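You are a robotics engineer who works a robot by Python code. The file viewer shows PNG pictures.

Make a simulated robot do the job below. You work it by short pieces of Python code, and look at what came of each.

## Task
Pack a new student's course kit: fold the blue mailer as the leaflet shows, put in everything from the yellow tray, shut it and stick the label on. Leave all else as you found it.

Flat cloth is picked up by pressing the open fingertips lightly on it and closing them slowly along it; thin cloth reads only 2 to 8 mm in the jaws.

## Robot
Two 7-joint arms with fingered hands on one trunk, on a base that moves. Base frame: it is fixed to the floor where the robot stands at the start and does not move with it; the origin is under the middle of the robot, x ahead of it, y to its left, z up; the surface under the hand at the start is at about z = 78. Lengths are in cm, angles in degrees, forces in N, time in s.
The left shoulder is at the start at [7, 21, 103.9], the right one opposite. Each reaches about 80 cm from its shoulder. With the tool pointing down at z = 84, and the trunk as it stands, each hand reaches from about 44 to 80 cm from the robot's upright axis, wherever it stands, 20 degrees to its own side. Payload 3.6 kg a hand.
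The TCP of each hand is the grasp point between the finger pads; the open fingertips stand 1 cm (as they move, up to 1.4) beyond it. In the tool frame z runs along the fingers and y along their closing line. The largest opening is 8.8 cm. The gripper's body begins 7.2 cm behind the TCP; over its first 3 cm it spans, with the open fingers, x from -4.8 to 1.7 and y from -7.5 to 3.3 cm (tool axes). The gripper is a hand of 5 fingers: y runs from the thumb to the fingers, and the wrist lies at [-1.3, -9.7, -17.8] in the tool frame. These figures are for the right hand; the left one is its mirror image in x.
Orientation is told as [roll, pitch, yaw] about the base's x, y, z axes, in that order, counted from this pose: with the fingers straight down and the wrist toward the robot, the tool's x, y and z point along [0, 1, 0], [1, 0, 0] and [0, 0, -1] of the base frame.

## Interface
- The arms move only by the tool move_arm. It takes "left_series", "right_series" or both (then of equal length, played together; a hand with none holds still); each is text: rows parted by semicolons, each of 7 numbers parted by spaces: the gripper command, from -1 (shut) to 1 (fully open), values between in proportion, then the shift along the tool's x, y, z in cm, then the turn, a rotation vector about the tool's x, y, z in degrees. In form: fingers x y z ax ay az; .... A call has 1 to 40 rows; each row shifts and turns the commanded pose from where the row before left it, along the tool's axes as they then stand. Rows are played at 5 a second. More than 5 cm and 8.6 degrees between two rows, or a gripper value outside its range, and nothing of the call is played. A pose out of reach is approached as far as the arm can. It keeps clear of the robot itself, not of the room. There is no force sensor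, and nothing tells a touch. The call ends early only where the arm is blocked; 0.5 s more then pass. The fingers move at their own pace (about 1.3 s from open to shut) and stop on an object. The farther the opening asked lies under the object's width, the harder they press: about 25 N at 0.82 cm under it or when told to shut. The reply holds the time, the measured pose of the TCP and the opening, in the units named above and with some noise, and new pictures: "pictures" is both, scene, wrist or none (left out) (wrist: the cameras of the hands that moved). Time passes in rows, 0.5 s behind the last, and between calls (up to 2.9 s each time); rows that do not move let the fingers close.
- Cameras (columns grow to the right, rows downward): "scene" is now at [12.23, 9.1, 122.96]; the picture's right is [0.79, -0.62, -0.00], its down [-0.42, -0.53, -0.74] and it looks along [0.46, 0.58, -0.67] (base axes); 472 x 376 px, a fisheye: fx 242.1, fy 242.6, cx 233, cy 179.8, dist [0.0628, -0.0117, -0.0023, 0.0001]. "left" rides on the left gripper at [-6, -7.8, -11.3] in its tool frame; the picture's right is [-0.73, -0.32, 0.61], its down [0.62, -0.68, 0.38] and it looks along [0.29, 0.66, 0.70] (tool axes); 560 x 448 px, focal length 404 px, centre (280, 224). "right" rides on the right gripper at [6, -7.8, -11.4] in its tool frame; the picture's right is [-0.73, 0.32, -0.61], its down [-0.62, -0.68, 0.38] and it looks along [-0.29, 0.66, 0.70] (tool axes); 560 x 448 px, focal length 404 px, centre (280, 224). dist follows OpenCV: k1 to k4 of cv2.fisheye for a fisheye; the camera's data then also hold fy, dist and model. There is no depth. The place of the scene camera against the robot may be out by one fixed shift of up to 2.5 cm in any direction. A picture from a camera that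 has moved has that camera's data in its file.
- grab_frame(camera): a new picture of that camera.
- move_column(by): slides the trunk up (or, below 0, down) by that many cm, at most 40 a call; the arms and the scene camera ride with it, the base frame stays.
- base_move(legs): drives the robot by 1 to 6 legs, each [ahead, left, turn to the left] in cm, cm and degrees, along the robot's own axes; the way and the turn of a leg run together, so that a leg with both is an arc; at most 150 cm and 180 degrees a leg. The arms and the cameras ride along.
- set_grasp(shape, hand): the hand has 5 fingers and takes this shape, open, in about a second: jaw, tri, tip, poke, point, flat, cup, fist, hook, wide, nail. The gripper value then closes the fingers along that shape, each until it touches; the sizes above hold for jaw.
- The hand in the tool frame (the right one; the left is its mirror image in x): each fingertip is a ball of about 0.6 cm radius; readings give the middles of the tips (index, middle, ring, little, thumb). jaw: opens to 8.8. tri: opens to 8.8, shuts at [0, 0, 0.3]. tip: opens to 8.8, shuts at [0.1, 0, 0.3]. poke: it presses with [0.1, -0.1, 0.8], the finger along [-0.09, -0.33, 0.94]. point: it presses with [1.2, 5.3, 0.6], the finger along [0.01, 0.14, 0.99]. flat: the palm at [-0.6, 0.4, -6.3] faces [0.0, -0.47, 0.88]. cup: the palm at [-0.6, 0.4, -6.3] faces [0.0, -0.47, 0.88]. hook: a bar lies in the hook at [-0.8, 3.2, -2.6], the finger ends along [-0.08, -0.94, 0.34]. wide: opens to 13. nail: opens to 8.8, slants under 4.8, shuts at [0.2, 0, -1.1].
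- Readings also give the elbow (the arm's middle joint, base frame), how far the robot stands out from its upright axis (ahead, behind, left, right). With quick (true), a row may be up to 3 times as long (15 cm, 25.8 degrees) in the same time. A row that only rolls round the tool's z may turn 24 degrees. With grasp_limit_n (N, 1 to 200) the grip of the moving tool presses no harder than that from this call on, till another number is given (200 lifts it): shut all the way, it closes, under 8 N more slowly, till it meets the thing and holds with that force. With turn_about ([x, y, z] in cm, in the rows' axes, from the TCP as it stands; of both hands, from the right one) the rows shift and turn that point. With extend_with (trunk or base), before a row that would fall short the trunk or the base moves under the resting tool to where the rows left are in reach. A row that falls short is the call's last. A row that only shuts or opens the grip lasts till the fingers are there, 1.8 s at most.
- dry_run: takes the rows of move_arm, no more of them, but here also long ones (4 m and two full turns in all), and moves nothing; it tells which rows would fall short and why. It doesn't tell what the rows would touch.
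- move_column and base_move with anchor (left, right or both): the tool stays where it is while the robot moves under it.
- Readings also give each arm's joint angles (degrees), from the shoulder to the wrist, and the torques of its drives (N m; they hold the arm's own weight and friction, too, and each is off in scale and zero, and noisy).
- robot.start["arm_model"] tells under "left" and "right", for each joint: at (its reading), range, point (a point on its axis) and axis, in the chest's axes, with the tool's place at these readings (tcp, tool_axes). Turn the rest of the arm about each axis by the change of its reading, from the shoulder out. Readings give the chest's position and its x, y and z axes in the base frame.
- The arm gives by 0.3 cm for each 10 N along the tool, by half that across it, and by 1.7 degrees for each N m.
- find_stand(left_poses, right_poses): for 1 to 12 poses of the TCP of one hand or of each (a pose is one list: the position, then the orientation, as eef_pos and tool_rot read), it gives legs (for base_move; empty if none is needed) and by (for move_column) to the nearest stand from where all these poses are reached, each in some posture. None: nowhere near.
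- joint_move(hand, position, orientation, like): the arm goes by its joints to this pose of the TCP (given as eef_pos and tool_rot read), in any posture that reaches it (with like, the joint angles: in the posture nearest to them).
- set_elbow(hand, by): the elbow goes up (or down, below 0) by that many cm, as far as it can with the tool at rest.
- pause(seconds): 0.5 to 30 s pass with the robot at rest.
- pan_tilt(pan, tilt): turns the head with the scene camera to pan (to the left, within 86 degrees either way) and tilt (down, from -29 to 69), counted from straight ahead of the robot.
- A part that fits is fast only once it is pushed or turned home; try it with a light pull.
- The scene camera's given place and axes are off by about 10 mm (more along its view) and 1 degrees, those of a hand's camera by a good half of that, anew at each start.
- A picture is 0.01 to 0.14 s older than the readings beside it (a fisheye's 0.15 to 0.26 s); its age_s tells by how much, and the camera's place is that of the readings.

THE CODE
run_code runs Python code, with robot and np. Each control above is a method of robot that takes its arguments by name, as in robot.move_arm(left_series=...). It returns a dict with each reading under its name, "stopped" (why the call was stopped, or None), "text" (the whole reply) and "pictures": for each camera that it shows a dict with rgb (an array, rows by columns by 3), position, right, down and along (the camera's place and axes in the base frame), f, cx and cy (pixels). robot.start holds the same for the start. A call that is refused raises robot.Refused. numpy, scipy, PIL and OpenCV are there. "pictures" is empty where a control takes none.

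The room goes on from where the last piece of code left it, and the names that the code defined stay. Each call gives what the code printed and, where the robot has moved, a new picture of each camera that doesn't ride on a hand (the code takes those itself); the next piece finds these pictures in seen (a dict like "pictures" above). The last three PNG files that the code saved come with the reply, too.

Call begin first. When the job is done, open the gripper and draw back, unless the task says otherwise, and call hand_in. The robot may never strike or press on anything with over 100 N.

Request:
begin()

```text
The code runs in /workdir/runs/start0.
time_s: 0.0
left_eef_pos: [36.23, 38.88, 96.25]
left_tool_rot: [-0.1, 0.2, 0.0]
left_gripper_width: 8.77
left_shape: jaw
left_fingertips: [[-0.46, 4.94, 0.21], [0.95, 5.01, 0.3], [2.37, 4.95, 0.0], [3.53, 4.83, -1.6], [-0.03, -5.02, 0.17]]
left_joint angles: [52.9, 116.7, -40.1, 133.6, 95.2, -56.8, 29.0]
left_joint torques: [1.88, 6.07, 4.76, -2.17, -0.21, 0.46, -0.03]
left_elbow: [-1.26, 49.23, 113.04]
right_eef_pos: [46.58, 8.81, 95.4]
right_tool_rot: [-0.2, 0.1, 0.0]
right_gripper_width: 8.77
right_shape: jaw
right_fingertips: [[0.53, 4.91, 0.16], [-0.88, 5.0, 0.28], [-2.28, 5.0, -0.11], [-3.59, 4.82, -1.63], [-0.02, -4.99, 0.09]]
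right_joint angles: [119.7, 6.0, -101.9, 102.2, -99.9, 79.3, -82.0]
right_joint torques: [8.56, 2.11, 6.36, -3.29, -0.43, 0.12, 0.05]
right_elbow: [34.18, -21.44, 118.91]
trunk travel left (down, up): [-57.5, 36.5]
robot x, y, heading: [-0.08, -0.03, 0.0]
stands out: [53.0, 26.7, 56.8, 27.5]
chest position: [0.18, 0.29, 103.91]
chest axes: [[1.0, 0.0, -0.0018], [0.0, 1.0, -0.0017], [0.0018, 0.0017, 1.0]]
head pan, tilt: [51.8, 42.2]
at 0 s; pictures: scene
```

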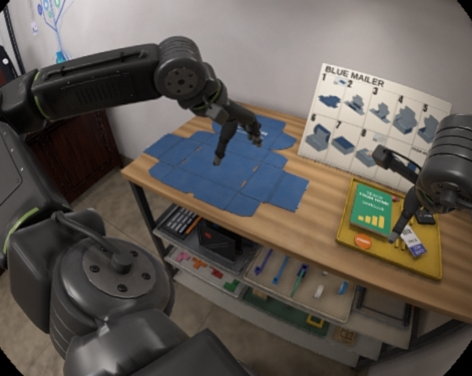

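```python
import numpy as np, cv2, json, time
from PIL import Image
print(robot.start.keys())
print(robot.start['text'])
print(robot.start['arm_model'])
def save(p,name,scale=2):
    im=Image.fromarray(p['rgb'])
    im=im.resize((int(im.width*scale),int(im.height*scale)),Image.LANCZOS)
    im.save(name)
for c in ['scene','left','right']:
    r=robot.grab_frame(camera=c)
    p=r['pictures'][c]
    print({k:v for k,v in p.items() if k!='rgb'})
    save(p,c+'.png',3 if c=='scene' else 2)
```

```text
dict_keys(['stopped', 'text', 'time_s', 'left_eef_pos', 'left_tool_rot', 'left_gripper_width', 'left_shape', 'left_fingertips', 'left_joint angles', 'left_joint torques', 'left_elbow', 'right_eef_pos', 'right_tool_rot', 'right_gripper_width', 'right_shape', 'right_fingertips', 'right_joint angles', 'right_joint torques', 'right_elbow', 'trunk travel left (down, up)', 'robot x, y, heading', 'stands out', 'chest position', 'chest axes', 'head pan, tilt', 'pictures', 'arm_model'])
time_s: 0.0
left_eef_pos: [36.23, 38.88, 96.25]
left_tool_rot: [-0.1, 0.2, 0.0]
left_gripper_width: 8.77
left_shape: jaw
left_fingertips: [[-0.46, 4.94, 0.21], [0.95, 5.01, 0.3], [2.37, 4.95, 0.0], [3.53, 4.83, -1.6], [-0.03, -5.02, 0.17]]
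left_joint angles: [52.9, 116.7, -40.1, 133.6, 95.2, -56.8, 29.0]
left_joint torques: [1.88, 6.07, 4.76, -2.17, -0.21, 0.46, -0.03]
left_elbow: [-1.26, 49.23, 113.04]
right_eef_pos: [46.58, 8.81, 95.4]
right_tool_rot: [-0.2, 0.1, 0.0]
right_gripper_width: 8.77
right_shape: jaw
right_fingertips: [[0.53, 4.91, 0.16], [-0.88, 5.0, 0.28], [-2.28, 5.0, -0.11], [-3.59, 4.82, -1.63], [-0.02, -4.99, 0.09]]
right_joint angles: [119.7, 6.0, -101.9, 102.2, -99.9, 79.3, -82.0]
right_joint torques: [8.56, 2.11, 6.36, -3.29, -0.43, 0.12, 0.05]
right_elbow: [34.18, -21.44, 118.91]
trunk travel left (down, up): [-57.5, 36.5]
robot x, y, heading: [-0.08, -0.03, 0.0]
stands out: [53.0, 26.7, 56.8, 27.5]
chest position: [0.18, 0.29, 103.91]
chest axes: [[1.0, 0.0, -0.0018], [0.0, 1.0, -0.0017], [0.0018, 0.0017, 1.0]]
head pan, tilt: [51.8, 42.2]
{'left': {'at': [52.93, 116.74, -40.14, 133.6, 95.17, -56.79, 29.02], 'range': [[-66.0, 170.0], [-23.0, 147.0], [-147.0, 147.0], [2.0, 144.0], [-164.0, 164.0], [-81.0, 81.0], [-172.0, 172.0]], 'point': [[6.81, 14.06, 0.05], [6.81, 20.85, 0.06], [3.5, 29.07, 2.57], [-1.54, 49.08, 9.18], [8.07, 47.76, 10.33], [26.16, 39.72, 10.41], [29.49, 39.73, 6.03]], 'axis': [[0.0, -1.0, -0.0017], [0.6013, -0.0014, 0.799], [0.3595, -0.8926, -0.2721], [0.1578, 0.3456, -0.925], [-0.9139, 0.4059, -0.0043], [-0.3866, -0.8738, -0.295], [-0.6039, -0.0019, 0.7971]], 'slides': [False, False, False, False, False, False, False], 'tcp': [35.9, 38.5, -7.35], 'tool_axes': [[0.0, 1.0, 0.0024], [1.0, 0.0, 0.0026], [0.0026, 0.0024, -1.0]]}, 'right': {'at': [119.73, 5.95, -101.91, 102.22, -99.94, 79.25, -82.0], 'range': [[-66.0, 170.0], [-23.0, 147.0], [-147.0, 147.0], [2.0, 144.0], [-164.0, 164.0], [-81.0, 81.0], [-172.0, 172.0]], 'point': [[6.81, -14.41, 0.0], [6.81, -21.21, -0.01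], [14.75, -22.17, 4.54], [33.84, -21.58, 14.79], [36.44, -12.21, 13.99], [36.52, 7.07, 9.46], [39.84, 7.08, 5.08]], 'axis': [[0.0, -1.0, -0.0017], [0.4975, 0.0015, -0.8675], [0.8628, -0.1046, 0.4946], [-0.4682, 0.2038, 0.8598], [0.0037, 0.9735, -0.2287], [-0.7895, -0.1375, -0.5982], [0.6037, 0.0019, -0.7972]], 'slides': [False, False, False, False, False, False, False], 'tcp': [46.25, 8.37, -8.29], 'tool_axes': [[0.0002, 1.0, 0.0025], [1.0, -0.0002, 0.0023], [0.0023, 0.0025, -1.0]]}}
{'position': array([ 12.23,   9.1 , 122.96]), 'right': array([ 7.856e-01, -6.188e-01, -4.000e-04]), 'down': array([-0.4171, -0.5291, -0.739 ]), 'along': array([ 0.4571,  0.5807, -0.6737]), 'f': 242.1, 'cx': 233.0, 'cy': 179.8, 'fy': 242.6, 'dist': array([ 0.0628, -0.0117, -0.0023,  0.0001]), 'model': 'fisheye', 'age_s': 0.205}
{'position': array([ 28.67,  33.01, 107.68]), 'right': array([-0.3228, -0.7271, -0.6058]), 'down': array([-0.6817,  0.6227, -0.3842]), 'along': array([ 0.6567,  0.2889, -0.6967]), 'f': 403.9, 'cx': 280.0, 'cy': 224.0, 'age_s': 0.117}
{'position': array([ 38.92,  14.59, 106.7 ]), 'right': array([ 0.3231, -0.727 ,  0.6059]), 'down': array([-0.6828, -0.6224, -0.3827]), 'along': array([ 0.6553, -0.29  , -0.6975]), 'f': 403.9, 'cx': 280.0, 'cy': 224.0, 'age_s': 0.124}
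at 0 s; pictures: scene.png, left.png, right.png
```

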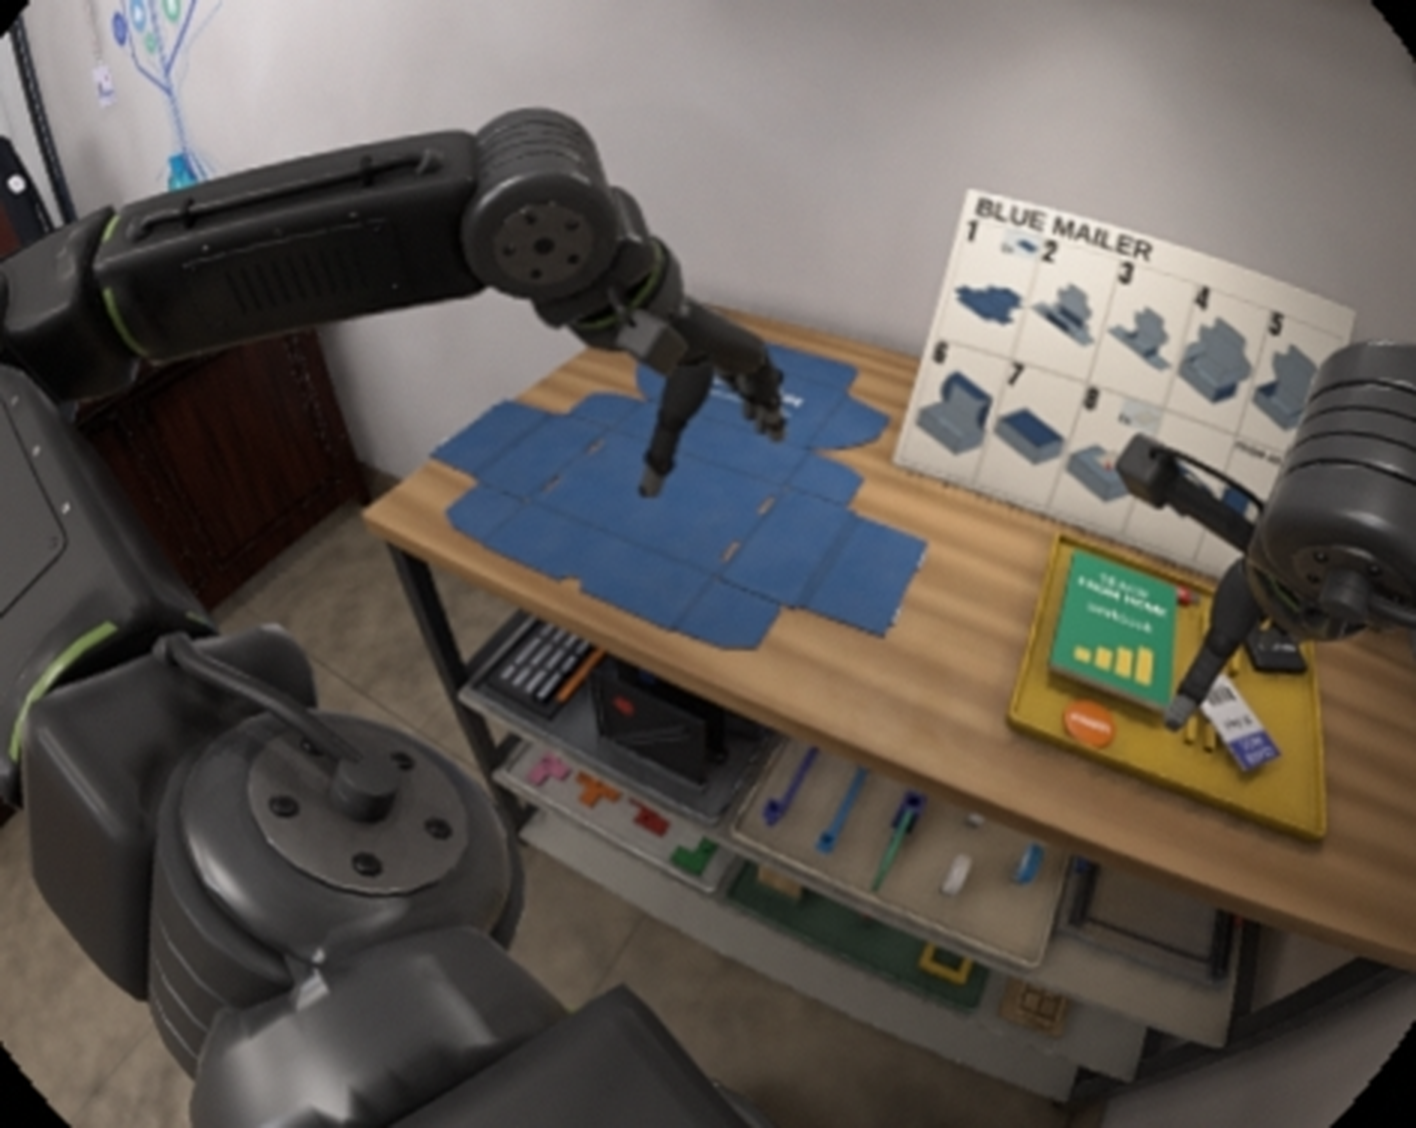

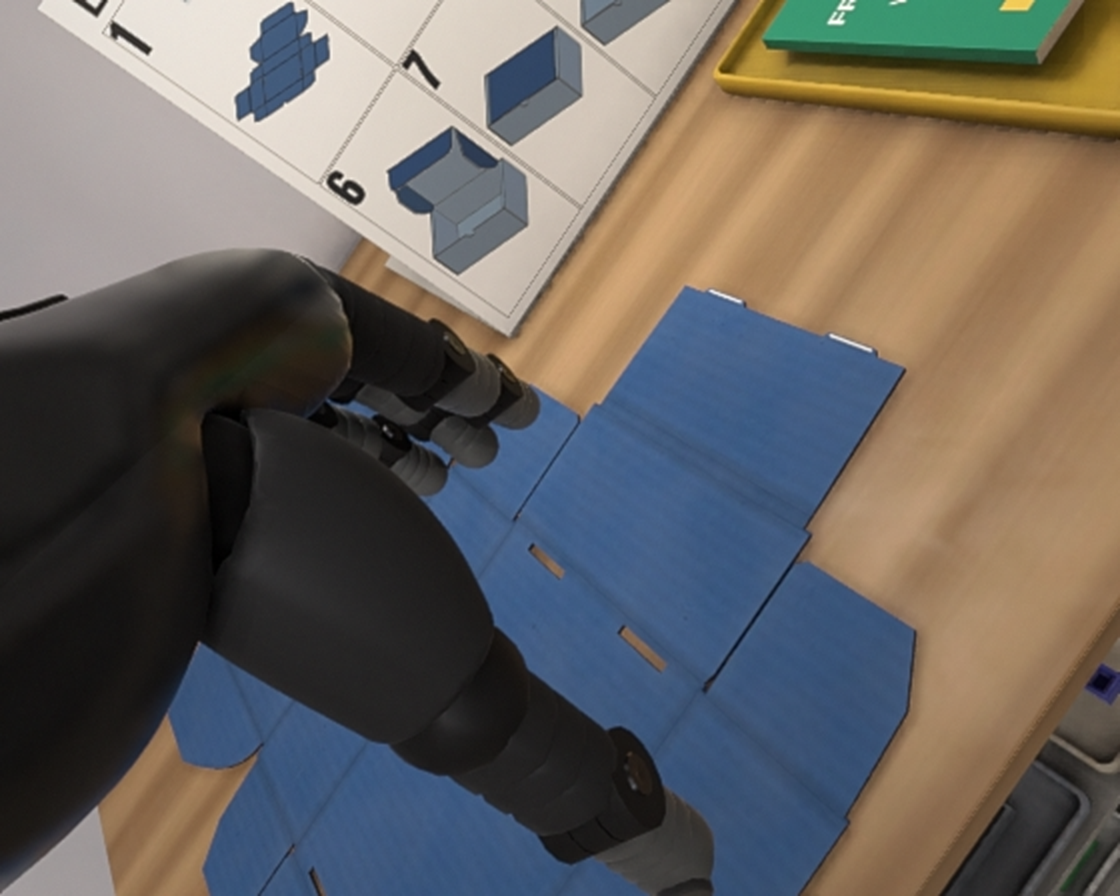

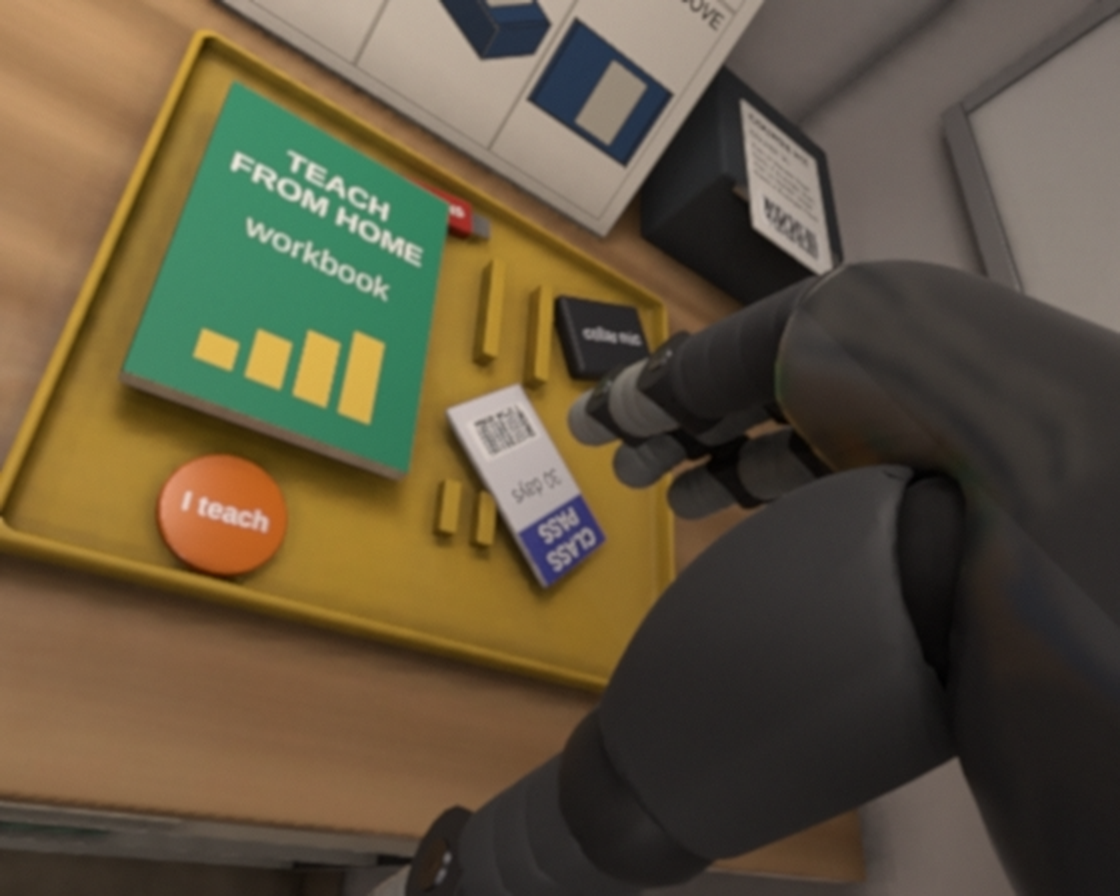

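```python
lib = r'''
import numpy as np, cv2, json, time, pickle
from PIL import Image, ImageDraw
from scipy.spatial.transform import Rotation as Rot, Slerp
np.set_printoptions(precision=2,suppress=True,linewidth=160)
R0=np.array([[0,1,0],[1,0,0],[0,0,-1.]]).T
def rpy2R(rpy): return Rot.from_euler('xyz',rpy,degrees=True).as_matrix()@R0
def R2rpy(R): return Rot.from_matrix(R@R0.T).as_euler('xyz',degrees=True)
def A(*a): return np.array(a,float)
def unit(v): v=np.array(v,float); return v/np.linalg.norm(v)
def rot(axis,deg): return Rot.from_rotvec(unit(axis)*np.radians(deg)).as_matrix()
def camR(p): return np.array([p['right'],p['down'],p['along']],float)
def project(p,X):
    X=np.atleast_2d(np.array(X,float)); c=(X-np.array(p['position']))@camR(p).T
    if p.get('model')=='fisheye':
        r=np.hypot(c[:,0],c[:,1]); th=np.arctan2(r,c[:,2]); k=p['dist']
        td=th*(1+k[0]*th**2+k[1]*th**4+k[2]*th**6+k[3]*th**8); s=td/np.maximum(r,1e-9)
        return np.stack([p['f']*c[:,0]*s+p['cx'],p['fy']*c[:,1]*s+p['cy']],1)
    z=np.where(c[:,2]>1e-3,c[:,2],1e-3)
    return np.stack([p['f']*c[:,0]/z+p['cx'],p['f']*c[:,1]/z+p['cy']],1)
def ray(p,u,v):
    if p.get('model')=='fisheye':
        x=(u-p['cx'])/p['f']; y=(v-p['cy'])/p['fy']; td=np.hypot(x,y); th=td; k=p['dist']
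        for i in range(20): th=td/(1+k[0]*th**2+k[1]*th**4+k[2]*th**6+k[3]*th**8)
        d=np.array([x/max(td,1e-9)*np.sin(th),y/max(td,1e-9)*np.sin(th),np.cos(th)])
    else: d=unit([(u-p['cx'])/p['f'],(v-p['cy'])/p['f'],1])
    return camR(p).T@d
def hit(p,u,v,z=78,ax=2):
    d=ray(p,u,v); o=np.array(p['position']); return o+d*(z-o[ax])/d[ax]
def tri(obs):
    M=np.zeros((3,3)); b=np.zeros(3)
    for p,u,v in obs:
        d=ray(p,u,v); P=np.eye(3)-np.outer(d,d); M+=P; b+=P@np.array(p['position'])
    X=np.linalg.solve(M,b)
    return X,[np.round(project(p,X)[0]-[u,v],1) for p,u,v in obs]
def save(p,name,scale=2,pts=None,crop=None,gain=1.0):
    rgb=p['rgb']
    if gain!=1.0: rgb=(255*(rgb/255.)**(1/gain)).astype(np.uint8)
    im=Image.fromarray(rgb); o=np.zeros(2)
    if crop: im=im.crop(crop); o=np.array(crop[:2])
    im=im.resize((int(im.width*scale),int(im.height*scale)),Image.LANCZOS)
    if pts is not None:
        d=ImageDraw.Draw(im)
        for u,v in (project(p,pts)-o)*scale: d.ellipse([u-3,v-3,u+3,v+3],outline=(255,0,0))
    im.save(name)
def ortho(p,name,xr,yr,z=78,s=20,grid=5,gain=1.0,pts=None):
    # up = +x, left = +y
    xs=xr[1]-(np.arange(int((xr[1]-xr[0])*s))+.5)/s; ys=yr[1]-(np.arange(int((yr[1]-yr[0])*s))+.5)/s
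    Y,X=np.meshgrid(ys,xs); P=np.stack([X.ravel(),Y.ravel(),np.full(X.size,z)],1)
    uv=(project(p,P)-0.5).reshape(X.shape+(2,)).astype(np.float32)
    rgb=p['rgb']
    if gain!=1.0: rgb=(255*(rgb/255.)**(1/gain)).astype(np.uint8)
    out=cv2.remap(rgb,uv[...,0],uv[...,1],cv2.INTER_CUBIC)
    im=Image.fromarray(out); d=ImageDraw.Draw(im,'RGBA')
    if grid:
        for x in np.arange(np.ceil(xr[0]/grid)*grid,xr[1],grid):
            v=(xr[1]-x)*s; d.line([0,v,im.width,v],fill=(255,255,255,60)); d.text((2,v),'%g'%x,fill=(255,0,0,255))
        for y in np.arange(np.ceil(yr[0]/grid)*grid,yr[1],grid):
            u=(yr[1]-y)*s; d.line([u,0,u,im.height],fill=(255,255,255,60)); d.text((u+2,2),'%g'%y,fill=(255,0,0,255))
    if pts is not None:
        for q in pts:
            u=(yr[1]-q[1])*s; v=(xr[1]-q[0])*s; d.ellipse([u-3,v-3,u+3,v+3],outline=(255,0,0,255))
    if name: im.save(name)
    return im
def upright(p,name,f=800,size=(1200,1000),look=None,up=(0,0,1),gain=1.0,pts=None):
    al=unit(np.array(look)-p['position']) if look is not None else np.array(p['along'])
    ri=unit(np.cross(al,up)); dn=np.cross(al,ri)
    U,V=np.meshgrid(np.arange(size[0])+.5-size[0]/2,np.arange(size[1])+.5-size[1]/2)
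    D=U[...,None]*ri+V[...,None]*dn+f*al
    uv=(project(p,D.reshape(-1,3)/f*30+p['position'])-0.5).reshape(U.shape+(2,)).astype(np.float32)
    rgb=p['rgb']
    if gain!=1.0: rgb=(255*(rgb/255.)**(1/gain)).astype(np.uint8)
    out=cv2.remap(rgb,uv[...,0],uv[...,1],cv2.INTER_CUBIC)
    q=dict(rgb=out,position=np.array(p['position']),right=ri,down=dn,along=al,f=f,cx=size[0]/2,cy=size[1]/2)
    if name: save(q,name,1,pts=pts)
    return q
'''
open('lib.py','w').write(lib); exec(lib)
P0={c:robot.grab_frame(camera=c)['pictures'][c] for c in ['scene','left','right']}
ortho(P0['scene'],'a.png',(20,85),(-30,80),s=12)
ortho(P0['left'],'b.png',(20,75),(0,70),s=16)
ortho(P0['right'],'c.png',(25,85),(-30,30),s=16)
```

```text
at 0 s; pictures: a.png, b.png, c.png
```

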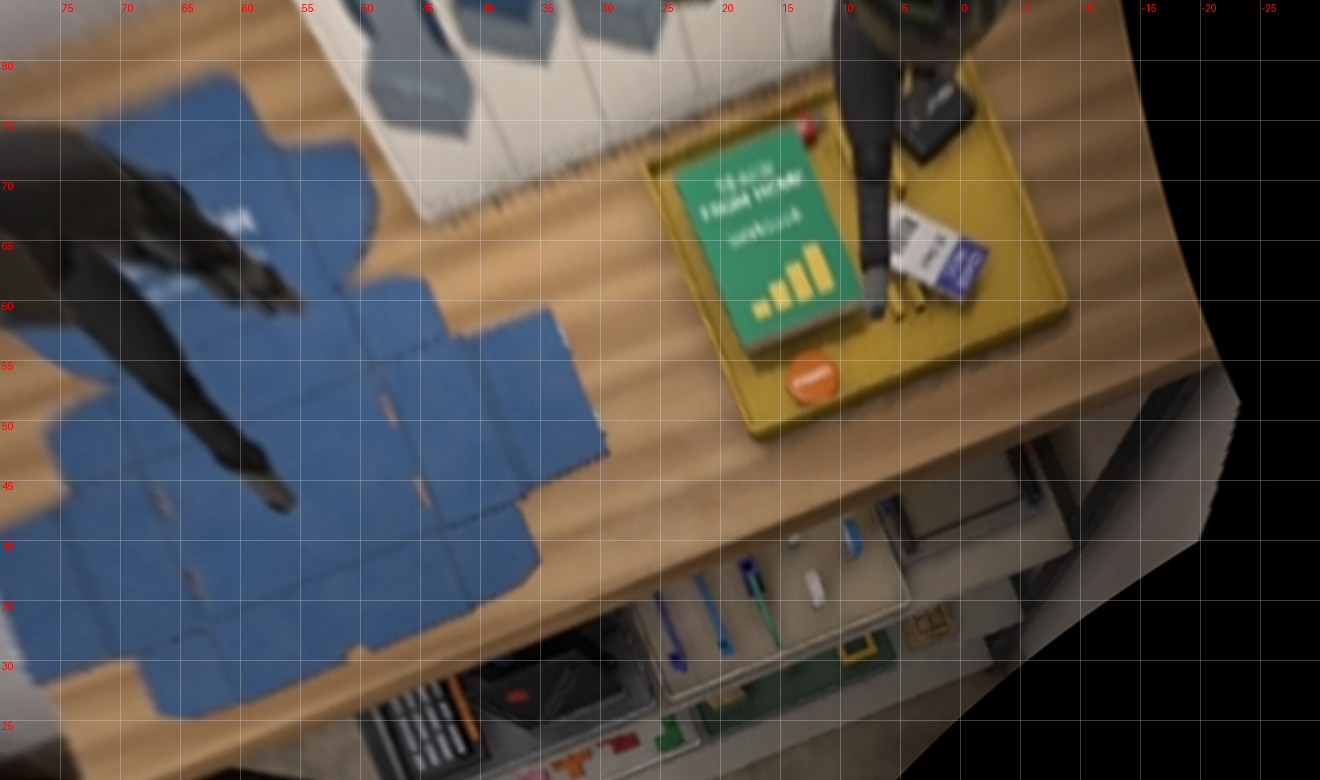

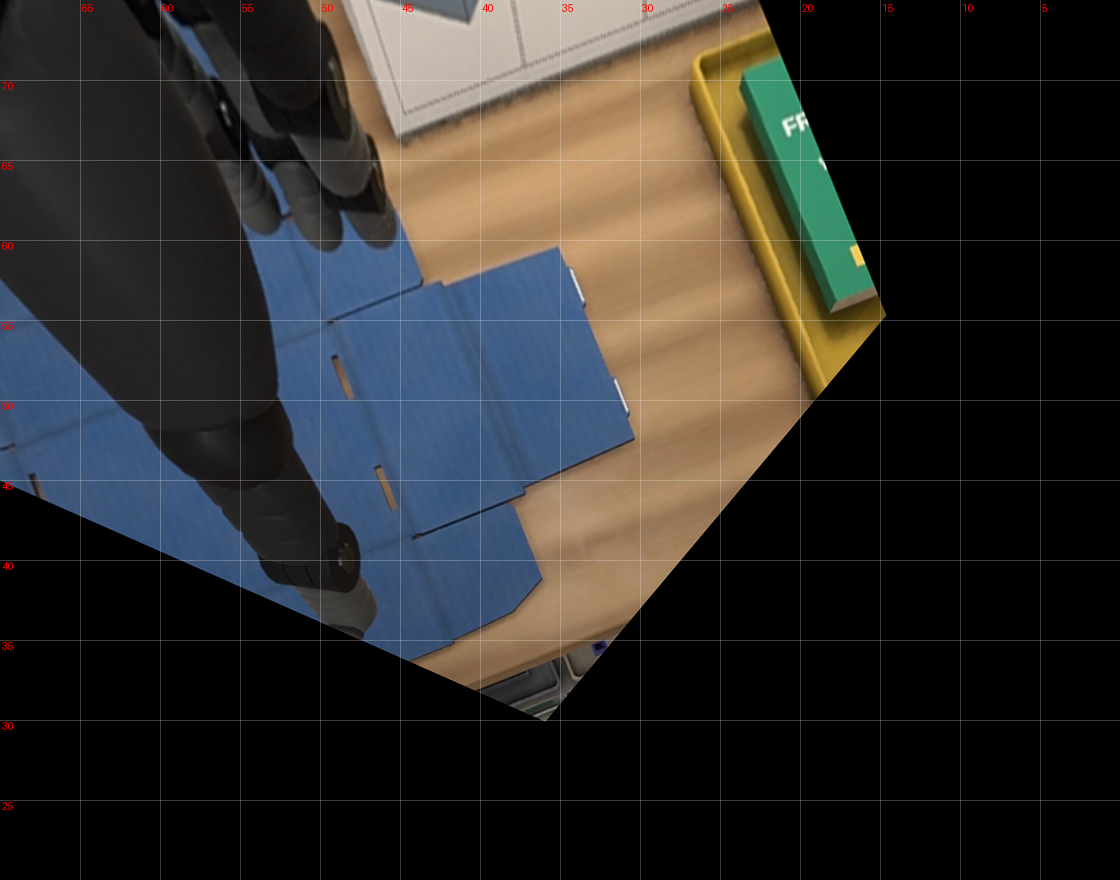

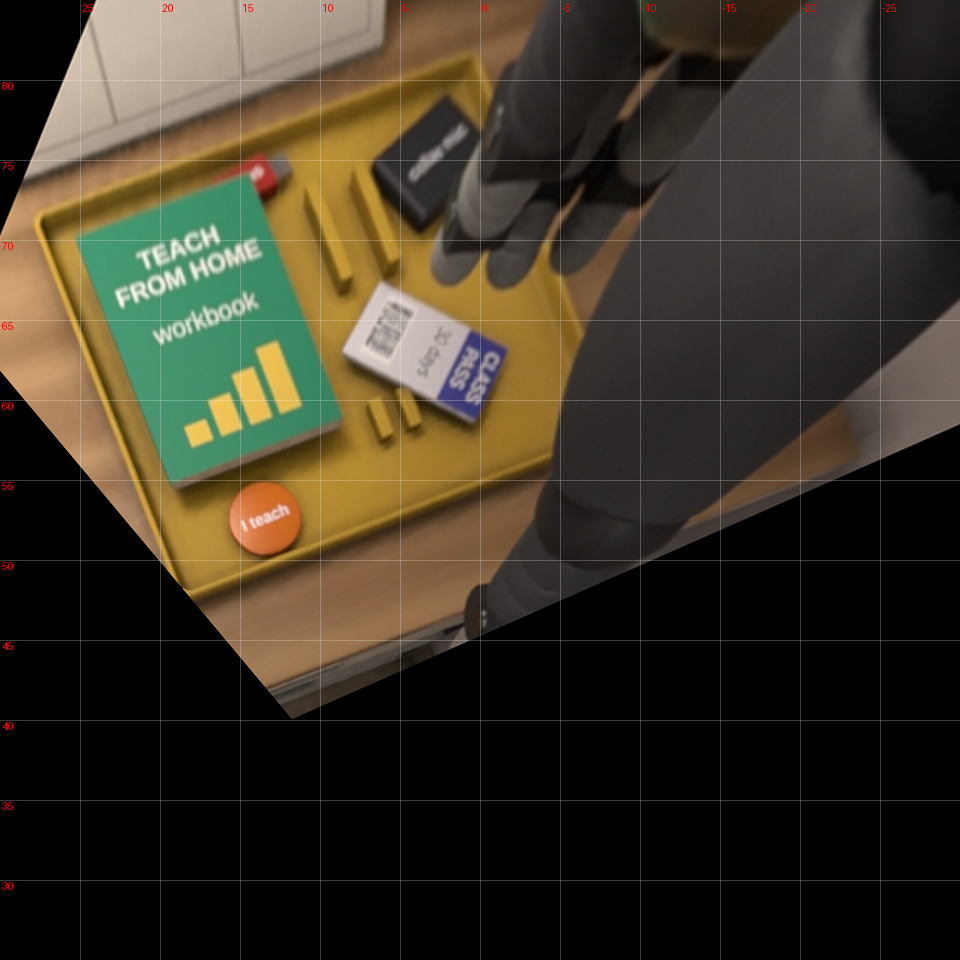

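```python
lib2 = r'''
TH=21.0
RW=rot([0,0,1],TH)   # W -> base
S={}; CMD={}; GR={'left':1.0,'right':1.0}; PICS=[]
def picW(p):
    q=dict(p)
    for k in ['position','right','down','along']: q[k]=RW.T@np.array(p[k],float)
    return q
def upd(r):
    for k,v in r.items():
        if k not in('pictures',): S[k]=v
    return r
def pose(h): return RW.T@np.array(S[h+'_eef_pos'],float), RW.T@rpy2R(S[h+'_tool_rot'])
def sync(h=None):
    for hh in ([h] if h else ['left','right']): CMD[hh]=pose(hh)
def toB(p,R): return [float(x) for x in list(RW@np.array(p,float))+list(R2rpy(RW@R))]
def st(hs=('left','right')):
    for h in hs:
        p,R=pose(h); e=''
        if h in CMD: e=' err %s %.1fdeg'%(p-CMD[h][0],np.degrees(Rot.from_matrix(R@CMD[h][1].T).magnitude()))
        print(h,'p',p,'rpy',np.round(R2rpy(R),1),'w',S[h+'_gripper_width'],e,'q',np.round(S[h+'_joint angles']).astype(int),'elb',np.round(RW.T@np.array(S[h+'_elbow']),0))
def grab(c):
    r=robot.grab_frame(camera=c); upd(r); p=picW(r['pictures'][c]); p['cam']=c; p['t']=S.get('time_s')
    if c!='scene': p['tool']=pose(c)
    PICS.append(p); return p
def nsteps(a,b,v,w):
    d=np.linalg.norm(b[0]-a[0]); ang=np.degrees(Rot.from_matrix(a[1].T@b[1]).magnitude())
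    return max(1,int(np.ceil(max(d/v,ang/w)-1e-6)))
def interp(a,b,n):
    rv=Rot.from_matrix(a[1].T@b[1]).as_rotvec()
    return [(a[0]+(b[0]-a[0])*i/n, a[1]@Rot.from_rotvec(rv*i/n).as_matrix(), (b[2] if len(b)>2 else None)) for i in range(1,n+1)]
def rowsof(a,seq,g):
    out=[]
    for b in seq:
        if len(b)>2 and b[2] is not None: g=b[2]
        d=a[1].T@(b[0]-a[0]); rv=np.degrees(Rot.from_matrix(a[1].T@b[1]).as_rotvec())
        out.append('%.3f '%g+' '.join('%.4f'%x for x in list(d)+list(rv))); a=b
    return out,g
def plan(L=None,R=None,v=3.0,w=7.0):
    ways={h:x for h,x in (('left',L),('right',R)) if x is not None}
    ways={h:([x] if isinstance(x,tuple) else x) for h,x in ways.items()}
    n=max(len(x) for x in ways.values()); cur={h:CMD[h] for h in ways}; seq={h:[] for h in ways}
    for i in range(n):
        tg={}
        for h,x in ways.items():
            t=x[min(i,len(x)-1)]
            tg[h]=(np.array(t[0],float) if t[0] is not None else cur[h][0], t[1] if t[1] is not None else cur[h][1], t[2] if len(t)>2 else None)
        k=max(nsteps(cur[h],tg[h],v,w) for h in ways)
        for h in ways: seq[h]+=interp(cur[h],tg[h],k); cur[h]=tg[h]
    return seq
def dry(L=None,R=None):
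    seq=plan(L,R,400,170); kw={}
    for h in seq: kw[h+'_series']='; '.join(rowsof(CMD[h],seq[h],GR[h])[0])
    r=robot.dry_run(**kw); print(r['text']); return r
def go(L=None,R=None,v=3.0,w=7.0,quiet=False,**kws):
    seq=plan(L,R,v,w); n=len(next(iter(seq.values())))
    for i in range(0,n,40):
        kw={}
        for h in seq:
            rr,g=rowsof(CMD[h],seq[h][i:i+40],GR[h]); kw[h+'_series']='; '.join(rr); kw['g'+h]=g
        gs={h:kw.pop('g'+h) for h in seq}
        r=upd(robot.move_arm(pictures='none',**kw,**kws))
        for h in seq: CMD[h]=seq[h][i:i+40][-1][:2]; GR[h]=gs[h]
        if r['stopped']:
            print('STOPPED:',r['stopped']); st(list(seq)); 
            for h in seq: sync(h)
            return False
    if not quiet: st(list(seq))
    return True
def mv(h,way,**k): return go(**{('L' if h=='left' else 'R'):way},**k)
def rel(h,d,R=None,g=None,**k): return mv(h,(CMD[h][0]+np.array(d,float),R,g),**k)
def grip(h,g,**k): return mv(h,(None,None,g),**k)
def shape(h,s):
    upd(robot.set_grasp(shape=s,hand=h)); GR[h]=1.0
def tips(h):
    p,R=pose(h); return np.array(S[h+'_fingertips'])@R.T+p
def basepose():
    x,y,a=S['robot x, y, heading']; q=RW.T@A(x,y,0); return A(q[0],q[1],a-TH)
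def jmove(h,p,R,like=None):
    b=toB(p,R); kw={} if like is None else dict(like=[float(x) for x in like])
    r=upd(robot.joint_move(hand=h,position=b[:3],orientation=b[3:],**kw)); sync(h)
    if r['stopped']: print('STOPPED',r['stopped'])
    st([h])
def head(pan,tilt):
    r=upd(robot.pan_tilt(pan=pan,tilt=tilt)); return grab('scene')
def drive(x,y,a=0,**k):
    b=basepose(); d=rot([0,0,1],-b[2])@A(x-b[0],y-b[1],0); legs=[]
    if np.hypot(d[0],d[1])>0.2: legs.append([float(d[0]),float(d[1]),0])
    if abs(a-b[2])>0.4: legs.append([0,0,float(a-b[2])])
    r=upd(robot.base_move(legs=legs,**k)); sync(); print('base',basepose(),r['stopped'])
def column(by,**k):
    r=upd(robot.move_column(by=by,**k)); sync(); print('chest',S['chest position'],r['stopped'])
'''
open('lib2.py','w').write(lib2); exec(lib2)
upd(robot.start); sync(); st(); print(basepose())
P0={c:picW(p) for c,p in P0.items()}
p=head(10,25); save(p,'a.png',3)
p=head(-30,35); save(p,'b.png',2)
p=head(80,45); save(p,'c.png',2)
```

```text
left p [47.76 23.31 96.25] rpy [ -0.1   0.2 -21. ] w 8.77  err [0. 0. 0.] 0.0deg q [ 53 117 -40 134  95 -57  29] elb [ 16.  46. 113.]
right p [46.64 -8.47 95.4 ] rpy [ -0.2   0.1 -21. ] w 8.77  err [0. 0. 0.] 0.0deg q [ 120    6 -102  102 -100   79  -82] elb [ 24. -32. 119.]
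[ -0.09   0.   -21.  ]
at 5 s; pictures: scene, a.png, b.png, c.png
```

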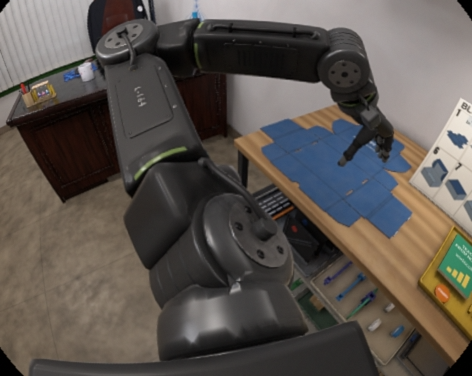

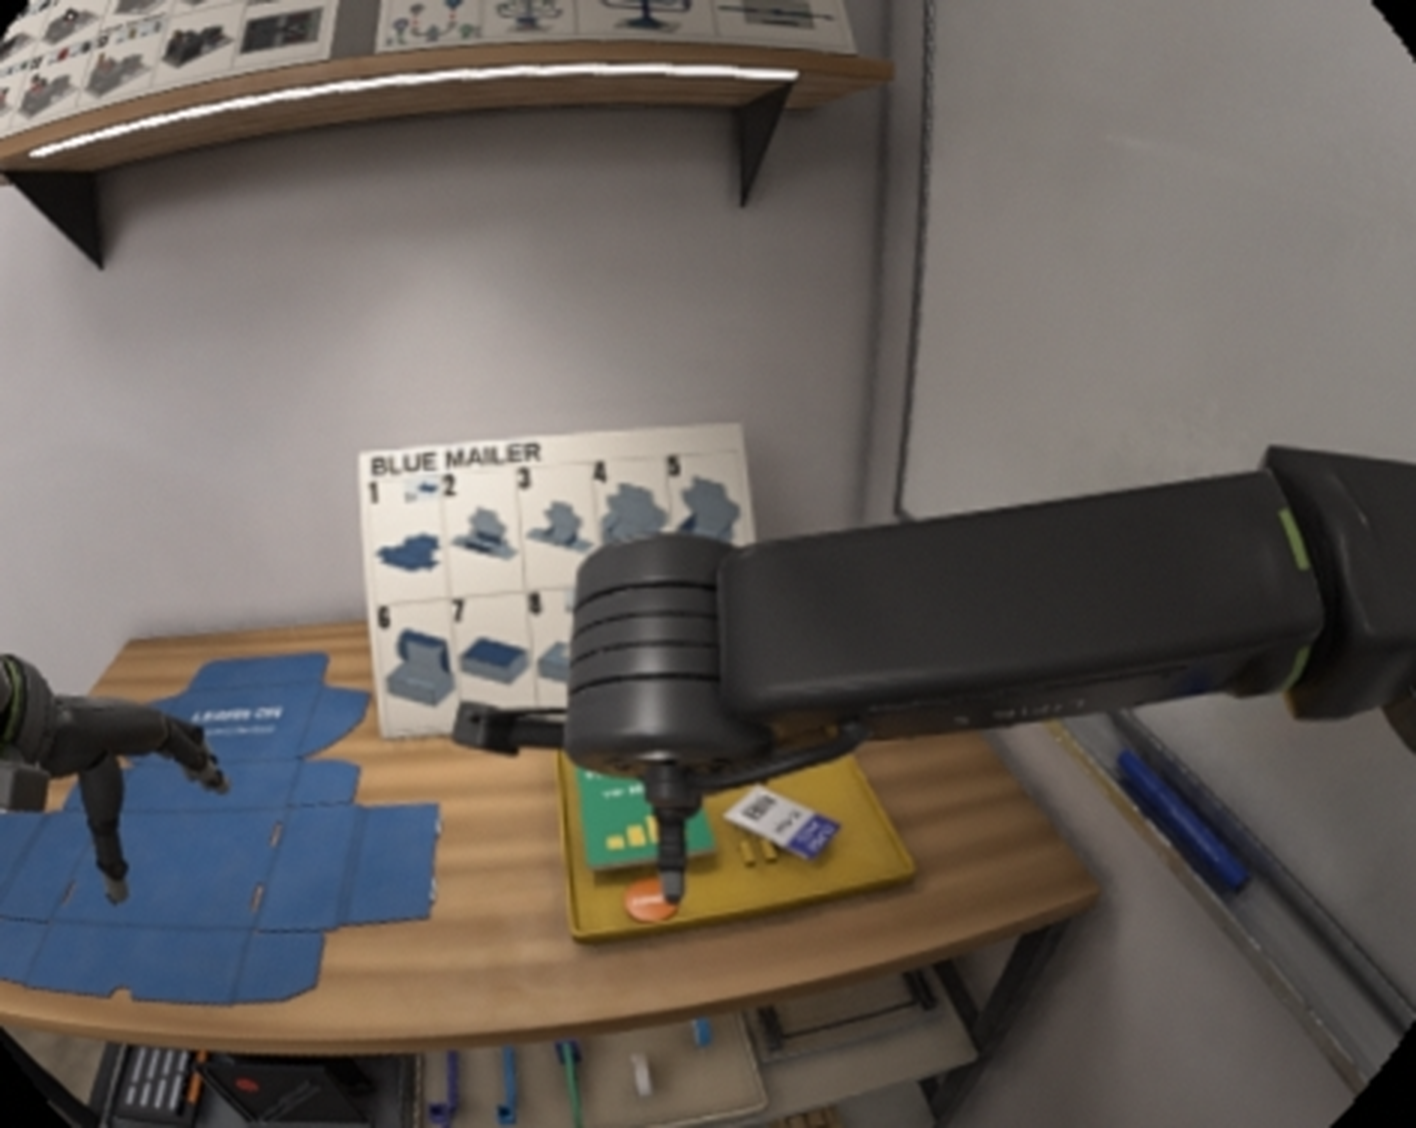

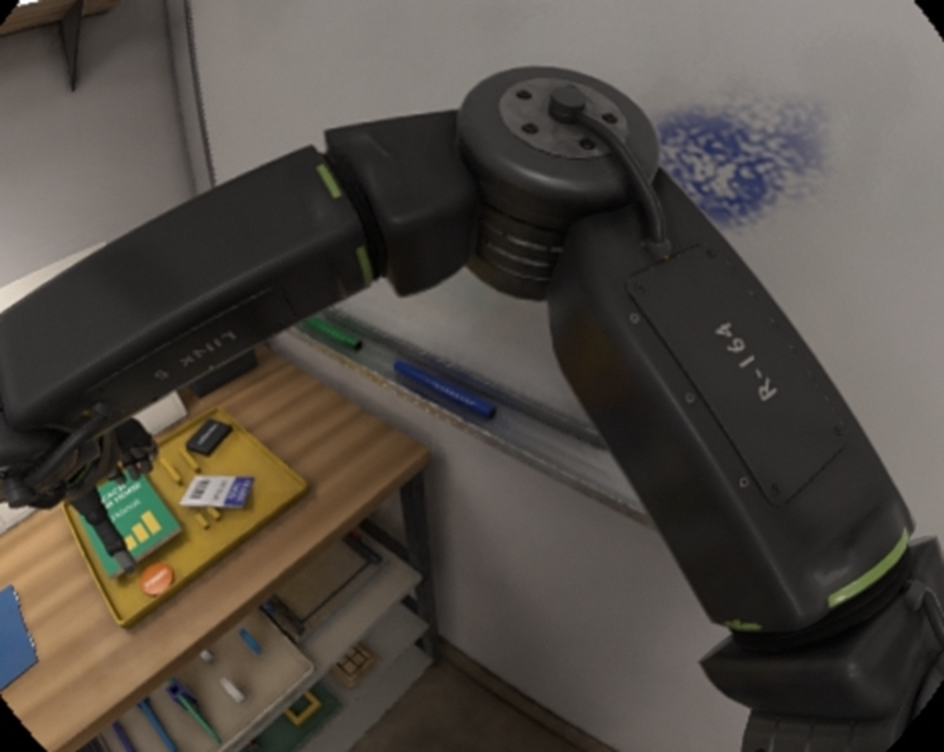

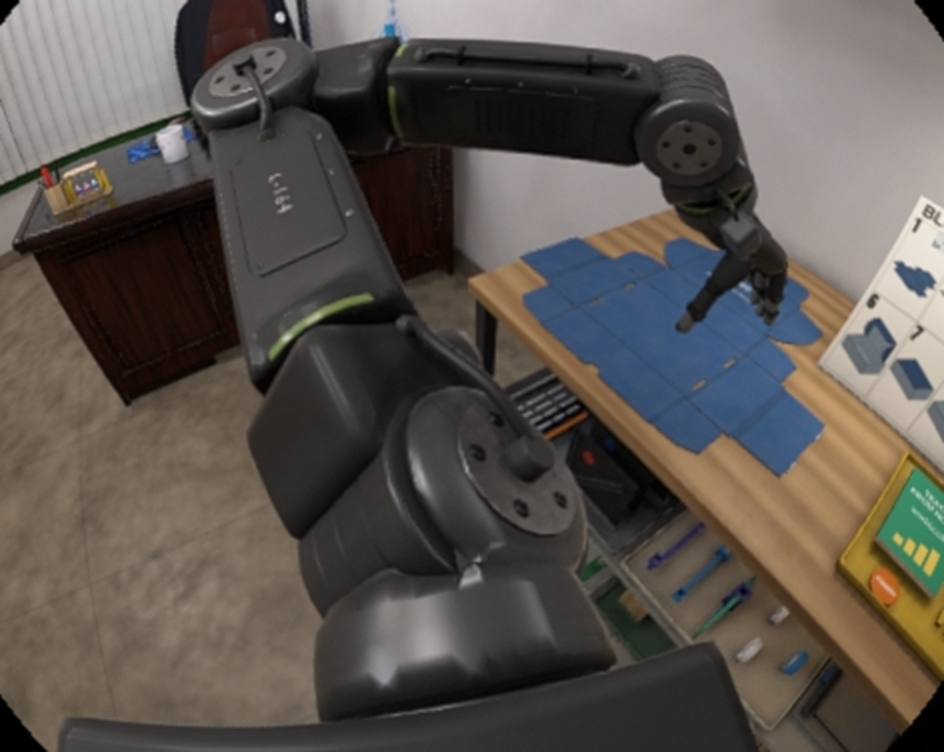

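```python
lib3 = r'''
from scipy.optimize import least_squares
AM=robot.start['arm_model']
def rodr(a,t):
    K=np.array([[0,-a[2],a[1]],[a[2],0,-a[0]],[-a[1],a[0],0]]); return np.eye(3)+np.sin(t)*K+(1-np.cos(t))*K@K
_AM={h:dict(at=np.array(AM[h]['at']),pt=np.array(AM[h]['point']),ax=np.array([unit(a) for a in AM[h]['axis']]),tcp=np.array(AM[h]['tcp']),
     R=Rot.from_matrix(np.array(AM[h]['tool_axes']).T).as_matrix(),rng=np.array(AM[h]['range'])) for h in ('left','right')}
def fkc(h,q):
    m=_AM[h]; R=np.eye(3); t=np.zeros(3); pts=[]; axs=[]
    for i in range(7):
        pts.append(R@m['pt'][i]+t); axs.append(R@m['ax'][i])
        Ri=rodr(m['ax'][i],np.radians(q[i]-m['at'][i])); t=t+R@(m['pt'][i]-Ri@m['pt'][i]); R=R@Ri
    return R@m['tcp']+t,R@m['R'],np.array(pts),np.array(axs)
def chest():
    return RW.T@np.array(S['chest position'],float), RW.T@np.array(S['chest axes'],float).T
def ik(h,p,R,q0=None,ch=None,it=60,marg=4):
    cp,cR=ch if ch is not None else chest(); m=_AM[h]
    q=np.array(S[h+'_joint angles'] if q0 is None else q0,float); pt=cR.T@(np.array(p)-cp); Rt=cR.T@R
    lo=m['rng'][:,0]+marg; hi=m['rng'][:,1]-marg; mid=(lo+hi)/2; half=(hi-lo)/2
    for k in range(it):
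        pp,RR,pts,axs=fkc(h,q); e=np.r_[pt-pp,20*Rot.from_matrix(Rt@RR.T).as_rotvec()]
        J=np.vstack([np.cross(axs,pp-pts).T,20*axs.T]); u=(q-mid)/half
        act=np.ones(7)
        for rep in range(2):
            Ja=J*act; Ji=Ja.T@np.linalg.inv(Ja@Ja.T+0.5*np.eye(6)); dq=Ji@e
            if k<it-15: dq=dq+(np.eye(7)-Ji@Ja)@(-0.12*u**5*act)
            dq=np.degrees(dq); bl=((q>=hi-1e-6)&(dq>0))|((q<=lo+1e-6)&(dq<0)); act=np.where(bl,0,act)
            if not bl.any(): break
        dq*=min(1,15/max(1e-9,np.abs(dq).max())); q=np.clip(q+dq,lo,hi)
    pp,RR,pts,axs=fkc(h,q)
    return q,np.linalg.norm(pt-pp),np.degrees(Rot.from_matrix(Rt@RR.T).magnitude()),pts@cR.T+cp
CAMT={'left':(A(-6,-7.8,-11.3),np.array([[-0.73,-0.32,0.61],[0.62,-0.68,0.38],[0.29,0.66,0.70]])),
      'right':(A(6,-7.8,-11.4),np.array([[-0.73,0.32,-0.61],[-0.62,-0.68,0.38],[-0.29,0.66,0.70]]))}
'''
open('lib3.py','w').write(lib3); exec(lib3)
for h in ['left','right']:
    p,R=pose(h); c=P0[h]; print(h,R.T@(c['position']-p),camR(c)@R)
drive(0,12,0); st()
p=head(0,40); save(p,'a.png',3)
```

```text
left [ -5.89  -7.59 -11.37] [[-0.73 -0.32  0.61]
 [ 0.62 -0.68  0.39]
 [ 0.29  0.66  0.69]]
right [  5.72  -7.72 -11.28] [[-0.73  0.32 -0.6 ]
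 [-0.62 -0.68  0.39]
 [-0.29  0.66  0.7 ]]
base [ 0.06 11.82  0.1 ] None
left p [36.45 50.67 96.39] rpy [-0.1  0.1 -0. ] w 8.77  err [0. 0. 0.] 0.0deg q [ 53 117 -40 134  95 -57  29] elb [ -1.  61. 113.]
right p [46.73 20.42 95.49] rpy [-0.1  0.2  0. ] w 8.77  err [0. 0. 0.] 0.0deg q [ 120    6 -102  102 -100   79  -82] elb [ 34. -10. 119.]
at 10 s; pictures: scene, a.png
```

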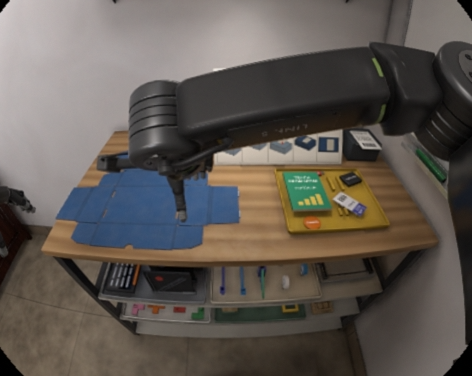

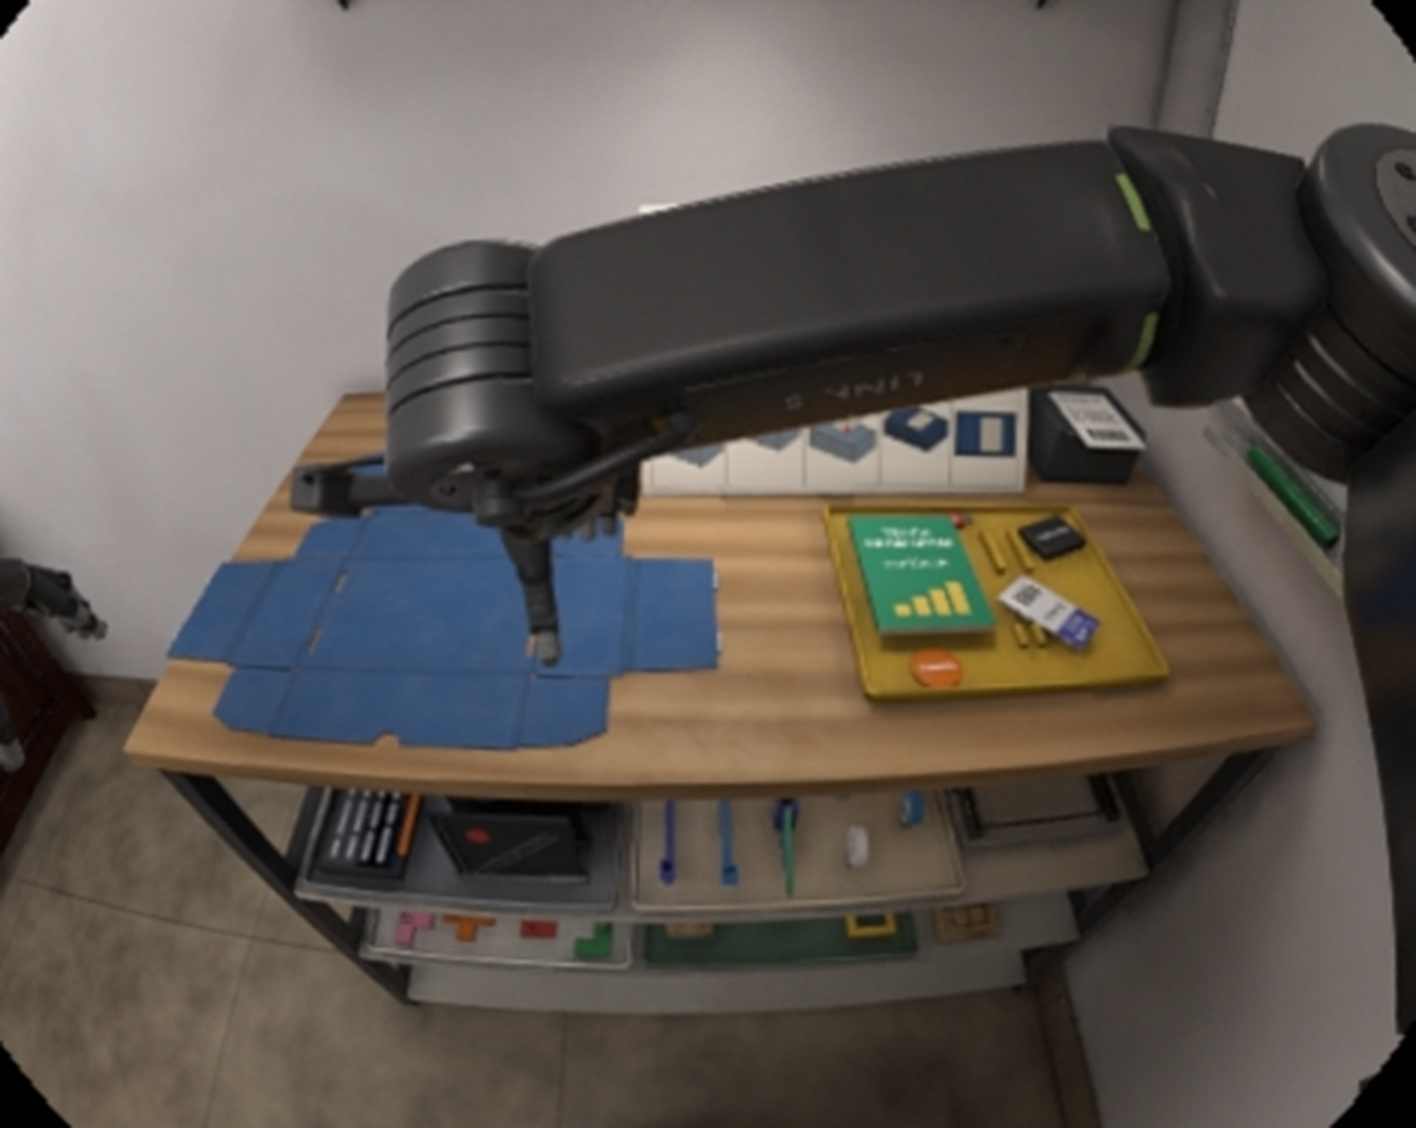

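```python
def camPose(h,c,rpy):
    R=rpy2R(rpy); return np.array(c,float)-R@CAMT[h][0],R
go(R=(A(42,-16,100),rpy2R([0,0,10])))
shape('left','fist')
pl,Rl=camPose('left',(57,14,103),(0,-25,-20)); print(pl)
print(ik('left',pl,Rl)[:3])
dry(L=(pl,Rl))
```

```text
right p [ 41.93 -15.82 100.01] rpy [ 0.2 -0.5  9.8] w 8.75  err [-0.07  0.18  0.01] 0.6deg q [ 144   80 -117  131  -90   76 -138] elb [ 12. -39. 109.]
[70.18 15.59 96.06]
(array([ 81.58,  24.69, -69.03,  80.31,  42.99, -53.98,  40.18]), np.float64(2.624262887475154e-14), np.float64(1.8162159179741788e-14))
every row is in reach
left fingertips at the last pose, as now bent (base frame): [[57.4, 39.0, 99.9], [57.3, 40.3, 99.8], [56.9, 41.6, 100.3], [56.8, 42.6, 100.2], [60.6, 37.8, 98.3]]
at 15 s; pictures: scene
```

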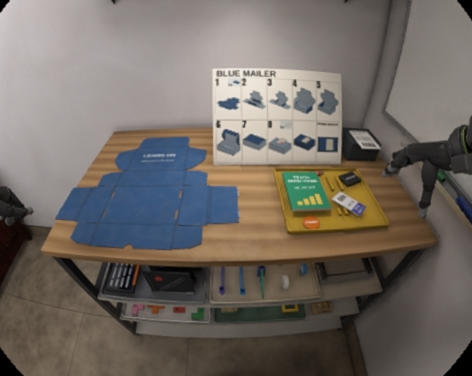

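```python
sc0=grab('scene')
ortho(sc0,'c.png',(40,100),(-45,70),s=12)
go(L=[(A(55,35,100),rpy2R([0,-15,-10])),(pl,Rl)])
l1=grab('left'); save(l1,'a.png',2)
upright(l1,'b.png',f=900,size=(1400,1100),look=(83,5,93))
```

```text
left p [70.   15.45 96.05] rpy [  0.2 -24.8 -20. ] w 0.0  err [-0.19 -0.14 -0.01] 0.3deg q [ 81  25 -68  82  42 -56  41] elb [ 36.  44. 101.]
at 20 s; pictures: scene, c.png, a.png, b.png
```

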